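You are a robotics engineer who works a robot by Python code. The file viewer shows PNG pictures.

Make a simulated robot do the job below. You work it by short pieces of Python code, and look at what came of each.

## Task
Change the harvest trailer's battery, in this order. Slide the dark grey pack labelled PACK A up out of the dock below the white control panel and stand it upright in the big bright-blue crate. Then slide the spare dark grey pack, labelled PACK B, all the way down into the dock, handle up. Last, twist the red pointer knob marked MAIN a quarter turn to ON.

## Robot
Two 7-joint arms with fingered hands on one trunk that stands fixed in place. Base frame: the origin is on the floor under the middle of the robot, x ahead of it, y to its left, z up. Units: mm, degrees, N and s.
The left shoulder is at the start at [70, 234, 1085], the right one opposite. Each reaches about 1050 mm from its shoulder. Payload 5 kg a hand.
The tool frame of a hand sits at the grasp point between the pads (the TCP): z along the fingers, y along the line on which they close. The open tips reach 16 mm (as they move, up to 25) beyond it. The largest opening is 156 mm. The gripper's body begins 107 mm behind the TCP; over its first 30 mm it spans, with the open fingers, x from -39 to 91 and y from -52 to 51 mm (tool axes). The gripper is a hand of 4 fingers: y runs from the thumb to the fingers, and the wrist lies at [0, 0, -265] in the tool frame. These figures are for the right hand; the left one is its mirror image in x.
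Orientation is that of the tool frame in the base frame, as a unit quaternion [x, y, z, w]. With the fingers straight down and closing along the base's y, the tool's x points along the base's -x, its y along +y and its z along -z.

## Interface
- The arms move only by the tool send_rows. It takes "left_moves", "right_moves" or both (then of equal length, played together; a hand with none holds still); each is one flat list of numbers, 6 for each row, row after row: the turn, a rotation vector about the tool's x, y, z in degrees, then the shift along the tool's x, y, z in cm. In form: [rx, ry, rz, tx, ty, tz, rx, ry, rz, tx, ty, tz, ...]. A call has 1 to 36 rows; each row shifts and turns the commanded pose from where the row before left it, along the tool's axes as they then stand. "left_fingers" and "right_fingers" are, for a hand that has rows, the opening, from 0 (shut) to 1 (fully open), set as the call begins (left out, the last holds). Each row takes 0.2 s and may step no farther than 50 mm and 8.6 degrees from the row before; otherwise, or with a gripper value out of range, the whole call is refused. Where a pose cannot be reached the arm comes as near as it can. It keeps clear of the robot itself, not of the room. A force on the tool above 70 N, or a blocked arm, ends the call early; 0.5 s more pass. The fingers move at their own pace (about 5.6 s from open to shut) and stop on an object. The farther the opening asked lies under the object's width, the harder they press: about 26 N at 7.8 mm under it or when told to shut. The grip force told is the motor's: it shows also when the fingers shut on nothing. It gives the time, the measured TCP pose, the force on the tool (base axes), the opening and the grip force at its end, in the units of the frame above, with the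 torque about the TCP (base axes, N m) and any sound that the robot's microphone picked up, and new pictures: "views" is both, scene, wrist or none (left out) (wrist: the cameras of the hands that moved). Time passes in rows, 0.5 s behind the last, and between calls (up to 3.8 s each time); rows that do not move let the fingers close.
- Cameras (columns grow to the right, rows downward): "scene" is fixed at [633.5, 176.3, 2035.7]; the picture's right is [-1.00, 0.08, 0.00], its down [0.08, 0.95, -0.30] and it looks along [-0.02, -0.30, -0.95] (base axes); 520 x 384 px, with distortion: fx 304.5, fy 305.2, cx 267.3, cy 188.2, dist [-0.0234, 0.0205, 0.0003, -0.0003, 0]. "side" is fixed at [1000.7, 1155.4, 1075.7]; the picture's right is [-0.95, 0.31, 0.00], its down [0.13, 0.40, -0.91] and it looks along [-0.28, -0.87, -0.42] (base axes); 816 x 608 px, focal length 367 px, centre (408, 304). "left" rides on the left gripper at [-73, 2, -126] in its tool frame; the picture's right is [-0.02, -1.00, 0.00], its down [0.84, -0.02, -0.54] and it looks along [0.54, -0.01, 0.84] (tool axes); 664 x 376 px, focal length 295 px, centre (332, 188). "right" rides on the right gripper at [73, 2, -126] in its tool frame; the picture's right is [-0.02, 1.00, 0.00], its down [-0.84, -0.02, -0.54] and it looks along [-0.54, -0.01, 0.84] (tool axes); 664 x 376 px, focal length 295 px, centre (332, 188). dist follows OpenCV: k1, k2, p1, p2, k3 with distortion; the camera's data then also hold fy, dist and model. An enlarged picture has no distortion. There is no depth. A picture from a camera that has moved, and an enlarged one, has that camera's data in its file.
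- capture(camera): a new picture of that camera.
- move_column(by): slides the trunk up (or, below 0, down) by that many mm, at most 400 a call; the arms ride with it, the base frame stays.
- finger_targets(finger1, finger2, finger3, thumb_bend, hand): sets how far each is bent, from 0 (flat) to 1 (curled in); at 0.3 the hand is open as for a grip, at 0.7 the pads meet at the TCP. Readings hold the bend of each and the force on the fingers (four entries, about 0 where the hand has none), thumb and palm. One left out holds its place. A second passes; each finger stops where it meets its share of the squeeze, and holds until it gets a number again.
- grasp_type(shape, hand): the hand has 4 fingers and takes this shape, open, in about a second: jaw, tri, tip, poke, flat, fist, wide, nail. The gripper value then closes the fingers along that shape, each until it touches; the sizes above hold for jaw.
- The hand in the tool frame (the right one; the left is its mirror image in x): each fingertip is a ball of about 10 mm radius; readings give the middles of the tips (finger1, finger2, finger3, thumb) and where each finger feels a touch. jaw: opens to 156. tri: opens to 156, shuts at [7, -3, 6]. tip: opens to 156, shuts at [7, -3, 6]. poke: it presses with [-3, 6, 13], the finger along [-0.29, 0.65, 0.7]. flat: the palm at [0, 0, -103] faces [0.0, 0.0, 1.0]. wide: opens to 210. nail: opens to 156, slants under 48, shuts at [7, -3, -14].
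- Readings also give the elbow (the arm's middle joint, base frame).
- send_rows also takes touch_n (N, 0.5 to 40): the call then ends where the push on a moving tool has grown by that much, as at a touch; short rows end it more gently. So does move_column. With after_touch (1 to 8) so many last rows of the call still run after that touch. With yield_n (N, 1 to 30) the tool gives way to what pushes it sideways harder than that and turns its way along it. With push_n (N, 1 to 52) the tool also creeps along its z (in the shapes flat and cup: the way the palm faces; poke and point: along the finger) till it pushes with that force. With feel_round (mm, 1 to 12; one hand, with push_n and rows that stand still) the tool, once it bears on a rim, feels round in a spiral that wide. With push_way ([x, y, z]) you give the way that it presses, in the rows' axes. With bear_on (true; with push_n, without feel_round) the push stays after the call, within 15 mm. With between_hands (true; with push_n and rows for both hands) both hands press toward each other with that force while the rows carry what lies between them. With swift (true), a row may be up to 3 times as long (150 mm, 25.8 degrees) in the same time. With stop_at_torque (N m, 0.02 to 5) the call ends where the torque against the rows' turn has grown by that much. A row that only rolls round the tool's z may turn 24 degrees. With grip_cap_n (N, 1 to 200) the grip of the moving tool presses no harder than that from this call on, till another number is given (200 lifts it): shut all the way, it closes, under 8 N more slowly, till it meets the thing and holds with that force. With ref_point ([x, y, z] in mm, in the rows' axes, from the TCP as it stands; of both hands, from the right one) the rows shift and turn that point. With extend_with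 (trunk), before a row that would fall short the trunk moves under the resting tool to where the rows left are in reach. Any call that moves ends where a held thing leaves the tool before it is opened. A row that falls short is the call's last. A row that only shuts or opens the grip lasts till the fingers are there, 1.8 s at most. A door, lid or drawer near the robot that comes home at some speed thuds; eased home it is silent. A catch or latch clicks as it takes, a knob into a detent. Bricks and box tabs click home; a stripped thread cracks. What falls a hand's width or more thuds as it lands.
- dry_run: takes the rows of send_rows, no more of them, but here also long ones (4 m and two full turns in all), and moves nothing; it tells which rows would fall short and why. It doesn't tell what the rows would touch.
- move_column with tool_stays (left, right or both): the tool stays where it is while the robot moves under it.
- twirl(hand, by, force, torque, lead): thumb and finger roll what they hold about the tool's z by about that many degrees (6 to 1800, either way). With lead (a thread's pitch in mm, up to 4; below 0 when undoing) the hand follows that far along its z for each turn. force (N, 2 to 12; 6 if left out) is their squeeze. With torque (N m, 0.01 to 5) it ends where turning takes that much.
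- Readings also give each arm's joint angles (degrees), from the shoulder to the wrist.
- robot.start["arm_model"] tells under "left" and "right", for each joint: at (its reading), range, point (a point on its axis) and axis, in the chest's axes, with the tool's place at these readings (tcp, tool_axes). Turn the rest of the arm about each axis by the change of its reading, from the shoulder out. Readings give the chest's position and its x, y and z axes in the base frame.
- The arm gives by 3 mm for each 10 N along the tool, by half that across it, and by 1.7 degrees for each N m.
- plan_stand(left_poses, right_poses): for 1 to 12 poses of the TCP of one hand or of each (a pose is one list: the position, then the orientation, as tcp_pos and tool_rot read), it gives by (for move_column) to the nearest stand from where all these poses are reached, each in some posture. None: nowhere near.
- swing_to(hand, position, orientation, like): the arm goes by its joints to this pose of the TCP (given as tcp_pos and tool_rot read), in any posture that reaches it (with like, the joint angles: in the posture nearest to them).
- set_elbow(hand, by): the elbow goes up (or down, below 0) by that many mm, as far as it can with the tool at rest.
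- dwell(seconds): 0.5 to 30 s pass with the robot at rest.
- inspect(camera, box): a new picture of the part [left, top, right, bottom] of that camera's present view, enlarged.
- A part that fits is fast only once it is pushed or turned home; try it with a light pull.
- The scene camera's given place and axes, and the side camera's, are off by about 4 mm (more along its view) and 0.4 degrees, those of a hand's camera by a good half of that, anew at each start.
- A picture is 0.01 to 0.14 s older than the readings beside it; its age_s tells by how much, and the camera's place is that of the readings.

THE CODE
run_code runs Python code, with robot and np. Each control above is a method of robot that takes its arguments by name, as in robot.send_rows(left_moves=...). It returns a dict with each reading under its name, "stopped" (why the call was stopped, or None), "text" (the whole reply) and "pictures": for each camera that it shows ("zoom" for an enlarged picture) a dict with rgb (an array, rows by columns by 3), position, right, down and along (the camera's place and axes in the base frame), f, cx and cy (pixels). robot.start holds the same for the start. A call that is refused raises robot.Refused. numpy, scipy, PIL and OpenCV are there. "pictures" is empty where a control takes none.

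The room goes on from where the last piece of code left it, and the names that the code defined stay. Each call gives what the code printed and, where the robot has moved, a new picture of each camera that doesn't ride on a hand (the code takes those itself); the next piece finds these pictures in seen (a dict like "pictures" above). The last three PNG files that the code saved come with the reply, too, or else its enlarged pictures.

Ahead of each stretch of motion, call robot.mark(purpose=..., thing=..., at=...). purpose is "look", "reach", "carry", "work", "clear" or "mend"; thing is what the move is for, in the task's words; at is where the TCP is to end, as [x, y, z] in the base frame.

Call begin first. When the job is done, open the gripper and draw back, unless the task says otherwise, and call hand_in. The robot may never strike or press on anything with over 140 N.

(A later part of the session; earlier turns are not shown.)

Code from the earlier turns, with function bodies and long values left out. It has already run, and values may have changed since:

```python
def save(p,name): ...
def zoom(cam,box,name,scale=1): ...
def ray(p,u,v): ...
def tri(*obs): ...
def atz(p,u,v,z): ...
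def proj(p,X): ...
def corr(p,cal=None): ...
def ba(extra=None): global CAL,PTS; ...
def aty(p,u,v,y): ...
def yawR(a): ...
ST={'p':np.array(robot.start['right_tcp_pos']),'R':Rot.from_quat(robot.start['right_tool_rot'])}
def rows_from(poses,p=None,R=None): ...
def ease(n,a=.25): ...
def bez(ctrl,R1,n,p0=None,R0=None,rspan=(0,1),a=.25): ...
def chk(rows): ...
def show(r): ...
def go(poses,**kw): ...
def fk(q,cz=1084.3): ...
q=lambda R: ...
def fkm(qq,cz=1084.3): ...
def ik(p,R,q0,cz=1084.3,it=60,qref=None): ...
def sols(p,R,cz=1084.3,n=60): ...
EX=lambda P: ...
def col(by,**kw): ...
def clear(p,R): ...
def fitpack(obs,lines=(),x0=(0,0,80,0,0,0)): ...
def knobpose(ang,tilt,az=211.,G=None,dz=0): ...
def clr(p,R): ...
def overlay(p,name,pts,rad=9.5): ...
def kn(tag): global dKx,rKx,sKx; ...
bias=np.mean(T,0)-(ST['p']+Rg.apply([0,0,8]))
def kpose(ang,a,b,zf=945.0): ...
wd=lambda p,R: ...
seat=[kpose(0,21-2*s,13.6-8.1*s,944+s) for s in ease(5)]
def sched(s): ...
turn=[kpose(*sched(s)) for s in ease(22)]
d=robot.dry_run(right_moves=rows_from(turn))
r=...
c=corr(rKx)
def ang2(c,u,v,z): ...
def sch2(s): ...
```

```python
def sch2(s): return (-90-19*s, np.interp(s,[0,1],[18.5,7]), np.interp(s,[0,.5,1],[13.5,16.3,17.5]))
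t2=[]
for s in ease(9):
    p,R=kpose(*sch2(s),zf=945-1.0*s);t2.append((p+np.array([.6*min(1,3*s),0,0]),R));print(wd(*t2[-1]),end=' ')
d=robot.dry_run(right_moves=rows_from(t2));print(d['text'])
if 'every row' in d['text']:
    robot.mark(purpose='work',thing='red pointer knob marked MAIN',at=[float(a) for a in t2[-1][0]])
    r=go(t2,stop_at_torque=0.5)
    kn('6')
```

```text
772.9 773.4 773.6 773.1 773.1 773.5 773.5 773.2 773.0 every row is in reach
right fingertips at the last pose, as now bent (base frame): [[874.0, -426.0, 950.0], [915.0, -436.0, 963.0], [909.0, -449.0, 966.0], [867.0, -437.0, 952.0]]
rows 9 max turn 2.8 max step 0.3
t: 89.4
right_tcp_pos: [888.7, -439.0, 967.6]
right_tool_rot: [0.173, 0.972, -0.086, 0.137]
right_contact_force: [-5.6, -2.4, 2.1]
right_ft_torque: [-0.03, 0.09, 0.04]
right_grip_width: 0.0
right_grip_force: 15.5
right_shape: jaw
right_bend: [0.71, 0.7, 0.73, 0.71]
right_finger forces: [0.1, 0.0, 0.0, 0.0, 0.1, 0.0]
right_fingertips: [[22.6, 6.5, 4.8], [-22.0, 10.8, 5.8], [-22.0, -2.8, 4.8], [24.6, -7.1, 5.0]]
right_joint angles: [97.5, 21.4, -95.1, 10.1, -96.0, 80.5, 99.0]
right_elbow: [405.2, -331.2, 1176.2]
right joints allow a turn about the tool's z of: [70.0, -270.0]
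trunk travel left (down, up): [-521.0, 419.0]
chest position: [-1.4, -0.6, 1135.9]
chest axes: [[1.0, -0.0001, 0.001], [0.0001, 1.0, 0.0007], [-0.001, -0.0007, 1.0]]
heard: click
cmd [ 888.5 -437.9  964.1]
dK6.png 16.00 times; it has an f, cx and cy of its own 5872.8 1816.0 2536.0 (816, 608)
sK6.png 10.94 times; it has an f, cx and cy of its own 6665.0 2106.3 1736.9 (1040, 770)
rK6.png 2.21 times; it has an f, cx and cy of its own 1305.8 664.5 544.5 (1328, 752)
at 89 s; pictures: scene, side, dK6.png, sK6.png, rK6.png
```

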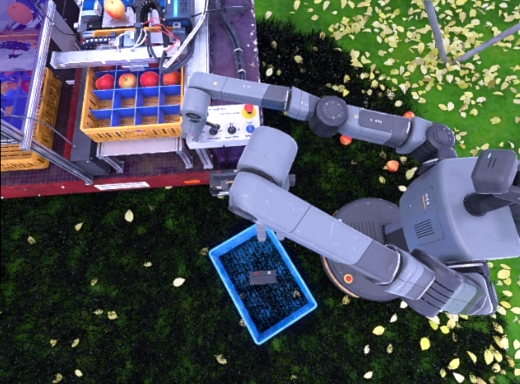

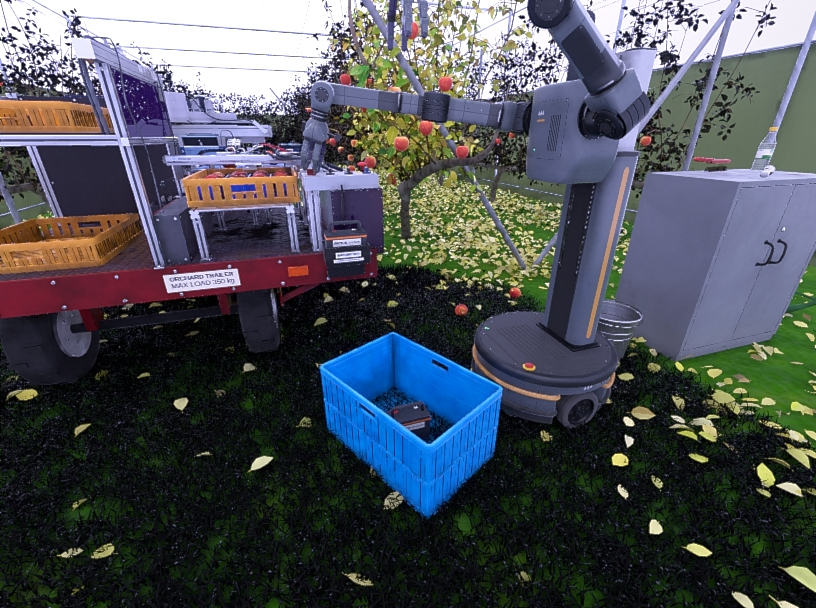

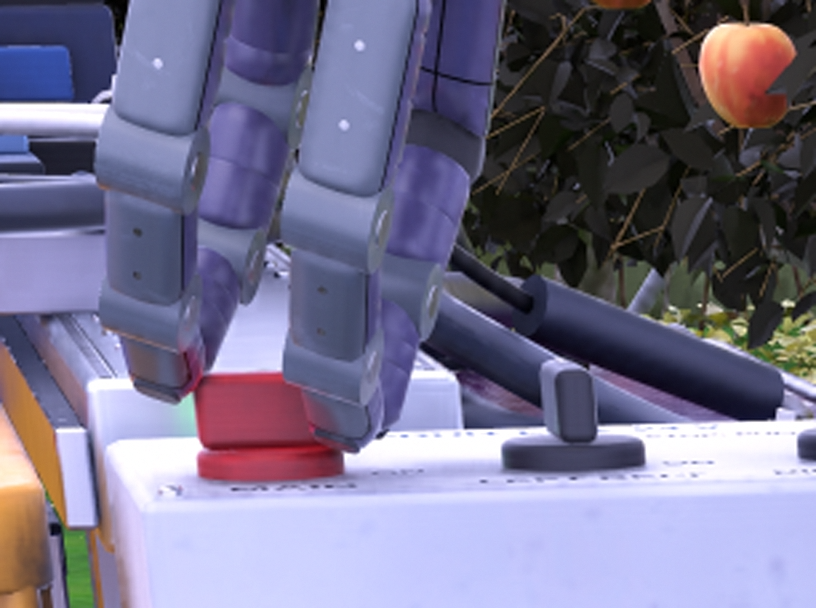

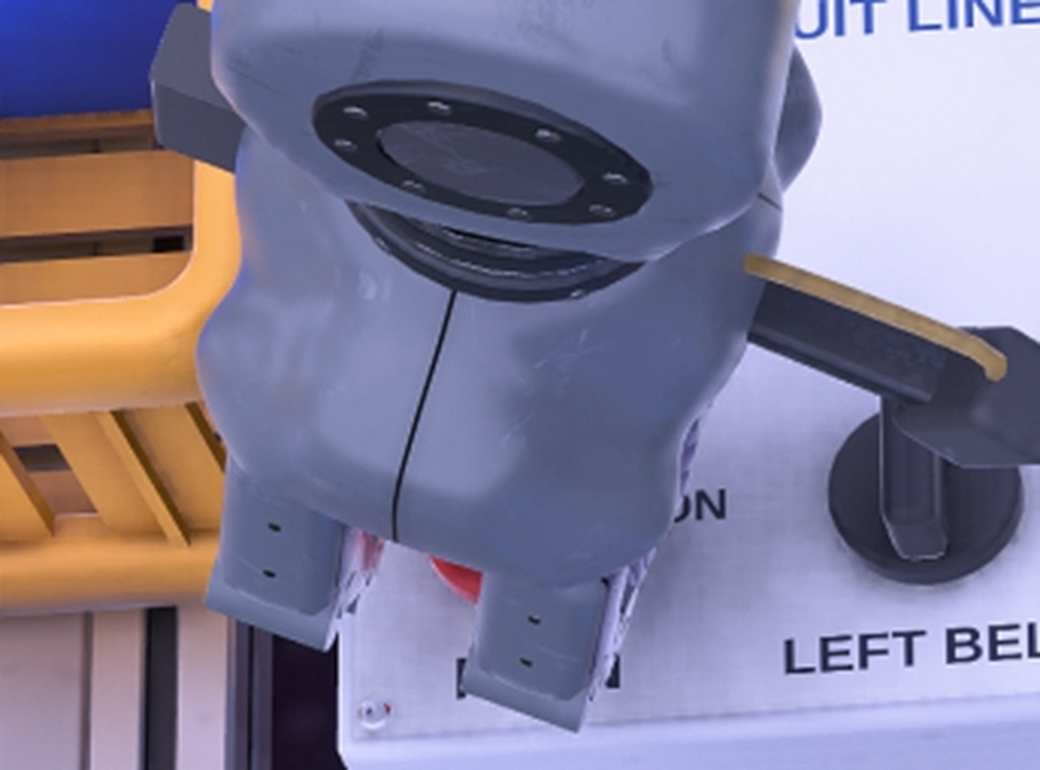

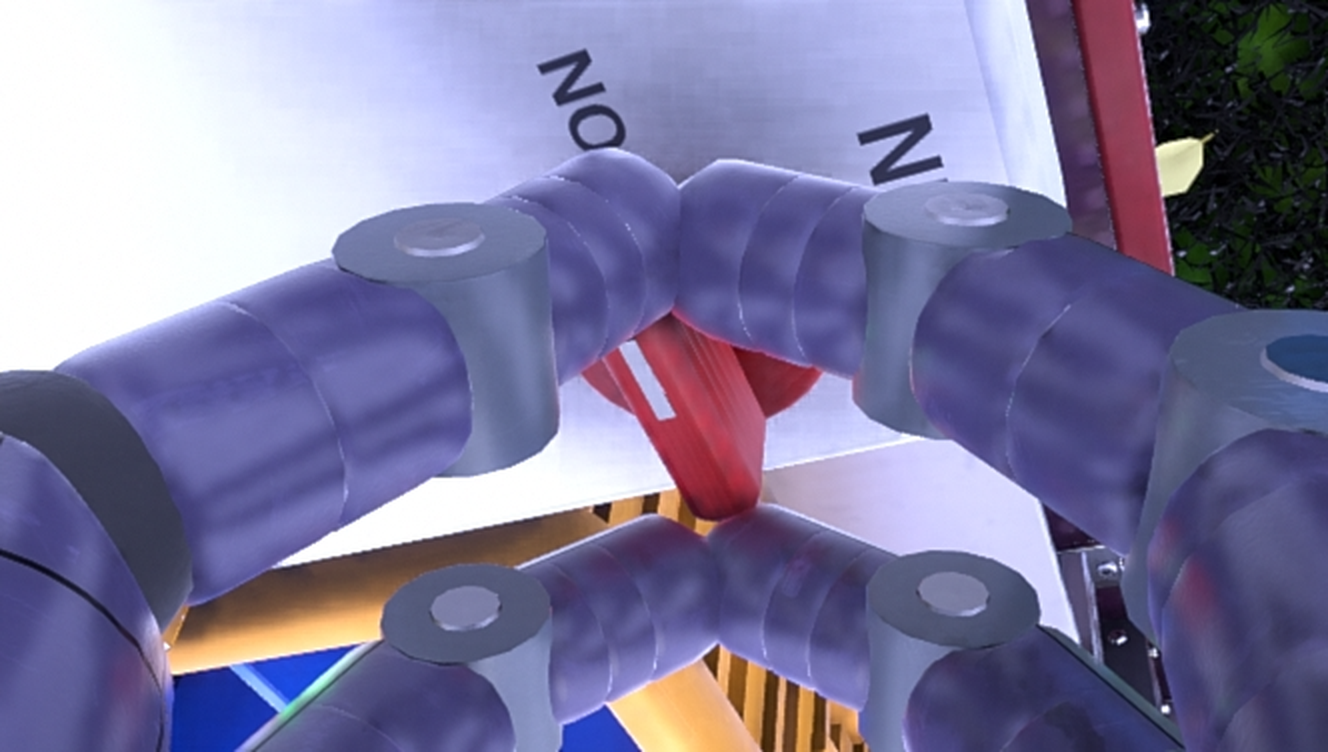

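```python
c=corr(rKx)
w=ang2(c,(668,419),(627,344),954.6);print('white',w,'edge',ang2(c,(693,512),(606,360),953.5)[2])
if abs(abs(w[2])-180)<5:
    p=ST['p'].copy();R=ST['R'];p1=p+[-2,0,.5]
    end=p+np.array([-110,35,135.])
    path=[(p+[-1.5,0,0],R),(p1,R),(p1,R),(p1,R)]+bez([p1+[-6,0,50],p1+[-25,8,120],end],R,14,p0=p1)
    d=robot.dry_run(right_moves=rows_from(path));print(d['text'])
    robot.mark(purpose='clear',thing='red pointer knob marked MAIN',at=[float(a) for a in end])
    r=go(path,right_fingers=0.25,grip_cap_n=200)
    pF=zoom('scene',[182,98,266,154],'pF.png',2);pF['cam']='scene'
    rF=zoom('right',[82,0,582,283],'rF.png',2);rF['cam']='right'
    dF=zoom('side',[290,155,410,295],'dF.png',1)
```

```text
white (array([ 887. , -438.4,  954.6]), array([ 874.9, -438.3,  954.6]), np.float64(179.8)) edge 179.9
every row is in reach
right fingertips at the last pose, as now bent (base frame): [[764.0, -390.0, 1086.0], [805.0, -401.0, 1098.0], [800.0, -413.0, 1101.0], [757.0, -402.0, 1087.0]]
rows 18 max turn 0.0 max step 16.9
t: 93.3
right_tcp_pos: [780.7, -401.9, 1098.3]
right_tool_rot: [0.174, 0.971, -0.085, 0.14]
right_contact_force: [-0.2, -0.9, -0.1]
right_ft_torque: [0.03, -0.02, 0.01]
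right_grip_width: 38.7
right_grip_force: 0.0
right_shape: jaw
right_bend: [0.6, 0.6, 0.6, 0.6]
right_finger forces: [0.0, 0.0, 0.0, 0.0, 0.0, 0.0]
right_fingertips: [[22.9, 28.5, 6.2], [-22.1, 29.2, 5.6], [-22.1, -29.8, 5.7], [21.5, -28.8, 6.0]]
right_joint angles: [112.3, 44.8, -95.5, 55.8, -97.5, 95.4, 118.6]
right_elbow: [321.5, -460.6, 1235.6]
right joints allow a turn about the tool's z of: [50.0, -290.0]
trunk travel left (down, up): [-521.0, 419.0]
chest position: [0.2, 0.1, 1135.1]
chest axes: [[1.0, 0.0, -0.0002], [0.0, 1.0, 0.0002], [0.0002, -0.0002, 1.0]]
cmd [ 778.5 -402.9 1099.1]
pF.png 6.17 times; it has an f, cx and cy of its own 3760.2 1056.7 1153.9 (1040, 770)
rF.png 1.33 times; it has an f, cx and cy of its own 784.0 664.5 499.9 (1328, 752)
dF.png 4.34 times; it has an f, cx and cy of its own 1594.1 659.9 647.1 (816, 608)
at 93 s; pictures: scene, side, pF.png, rF.png, dF.png
```

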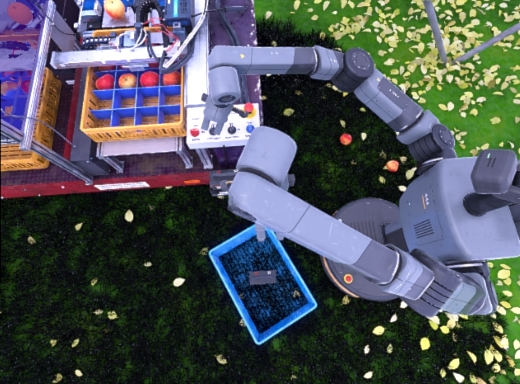

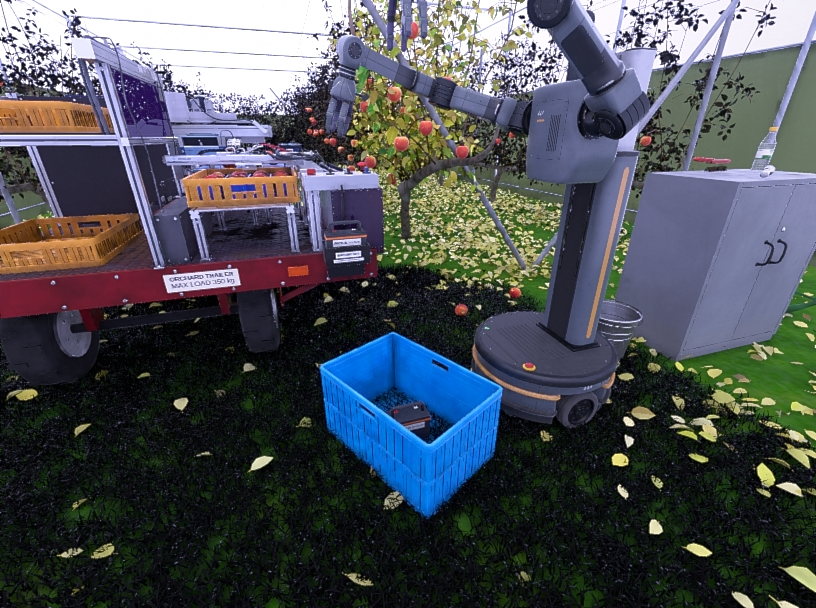

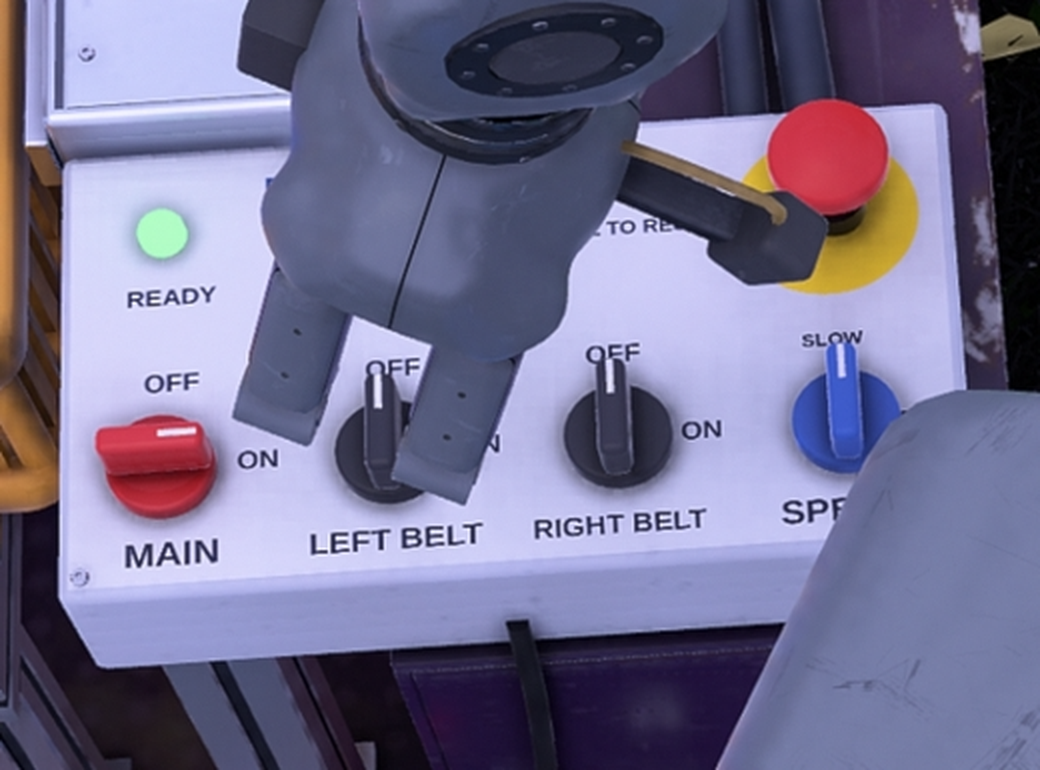

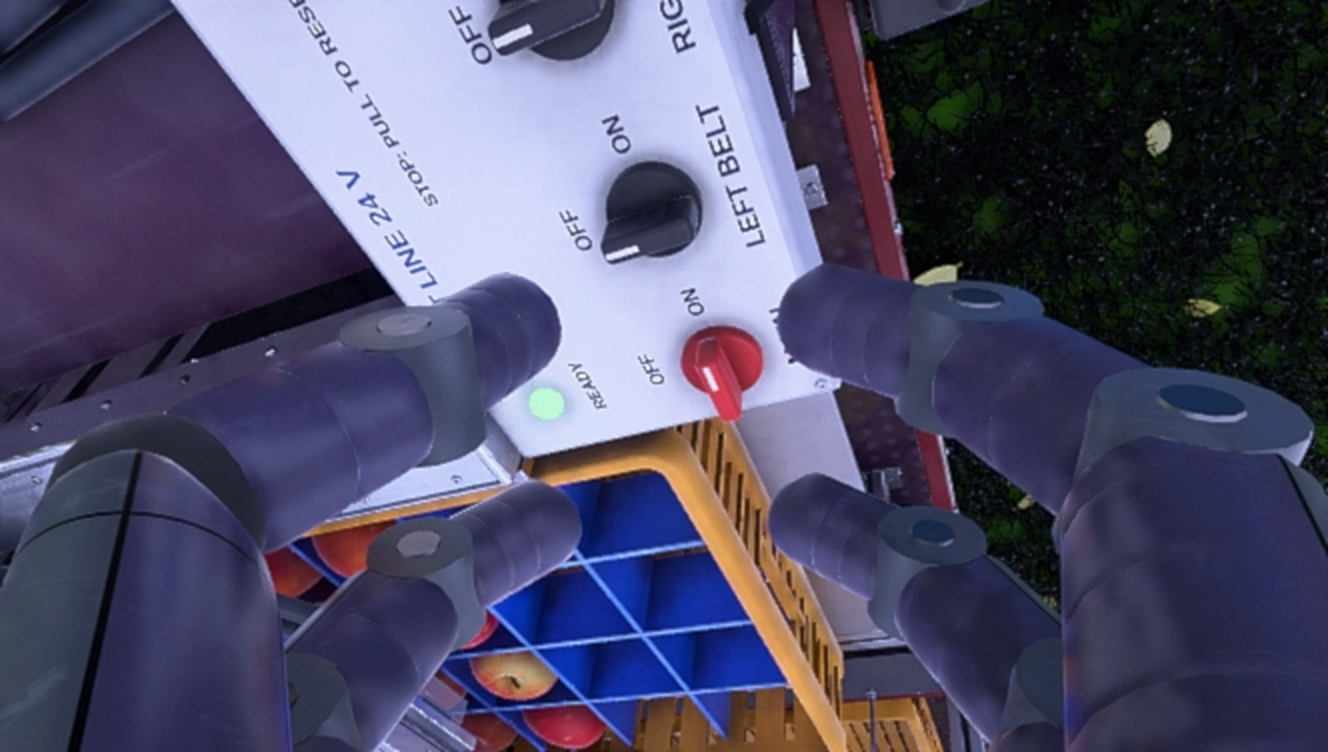

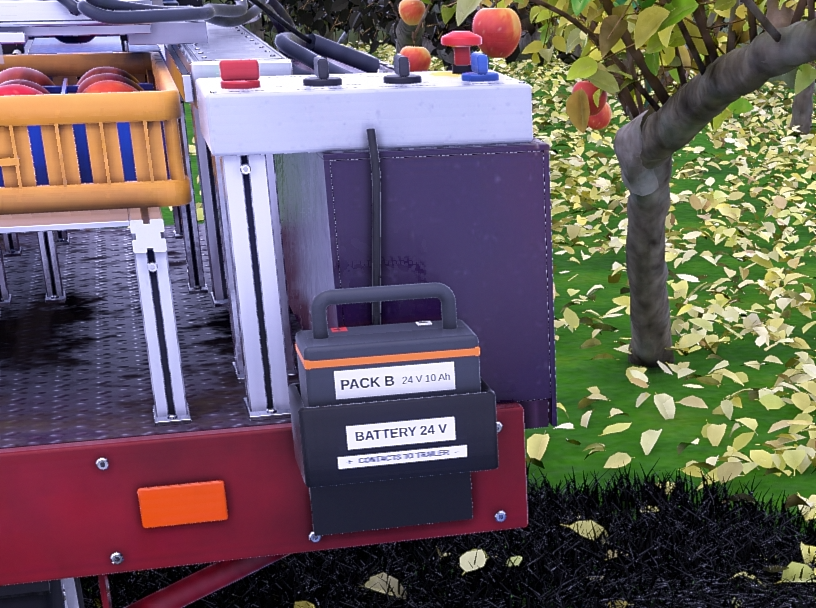

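Request:
hand_in()

```text
Handed in.
```

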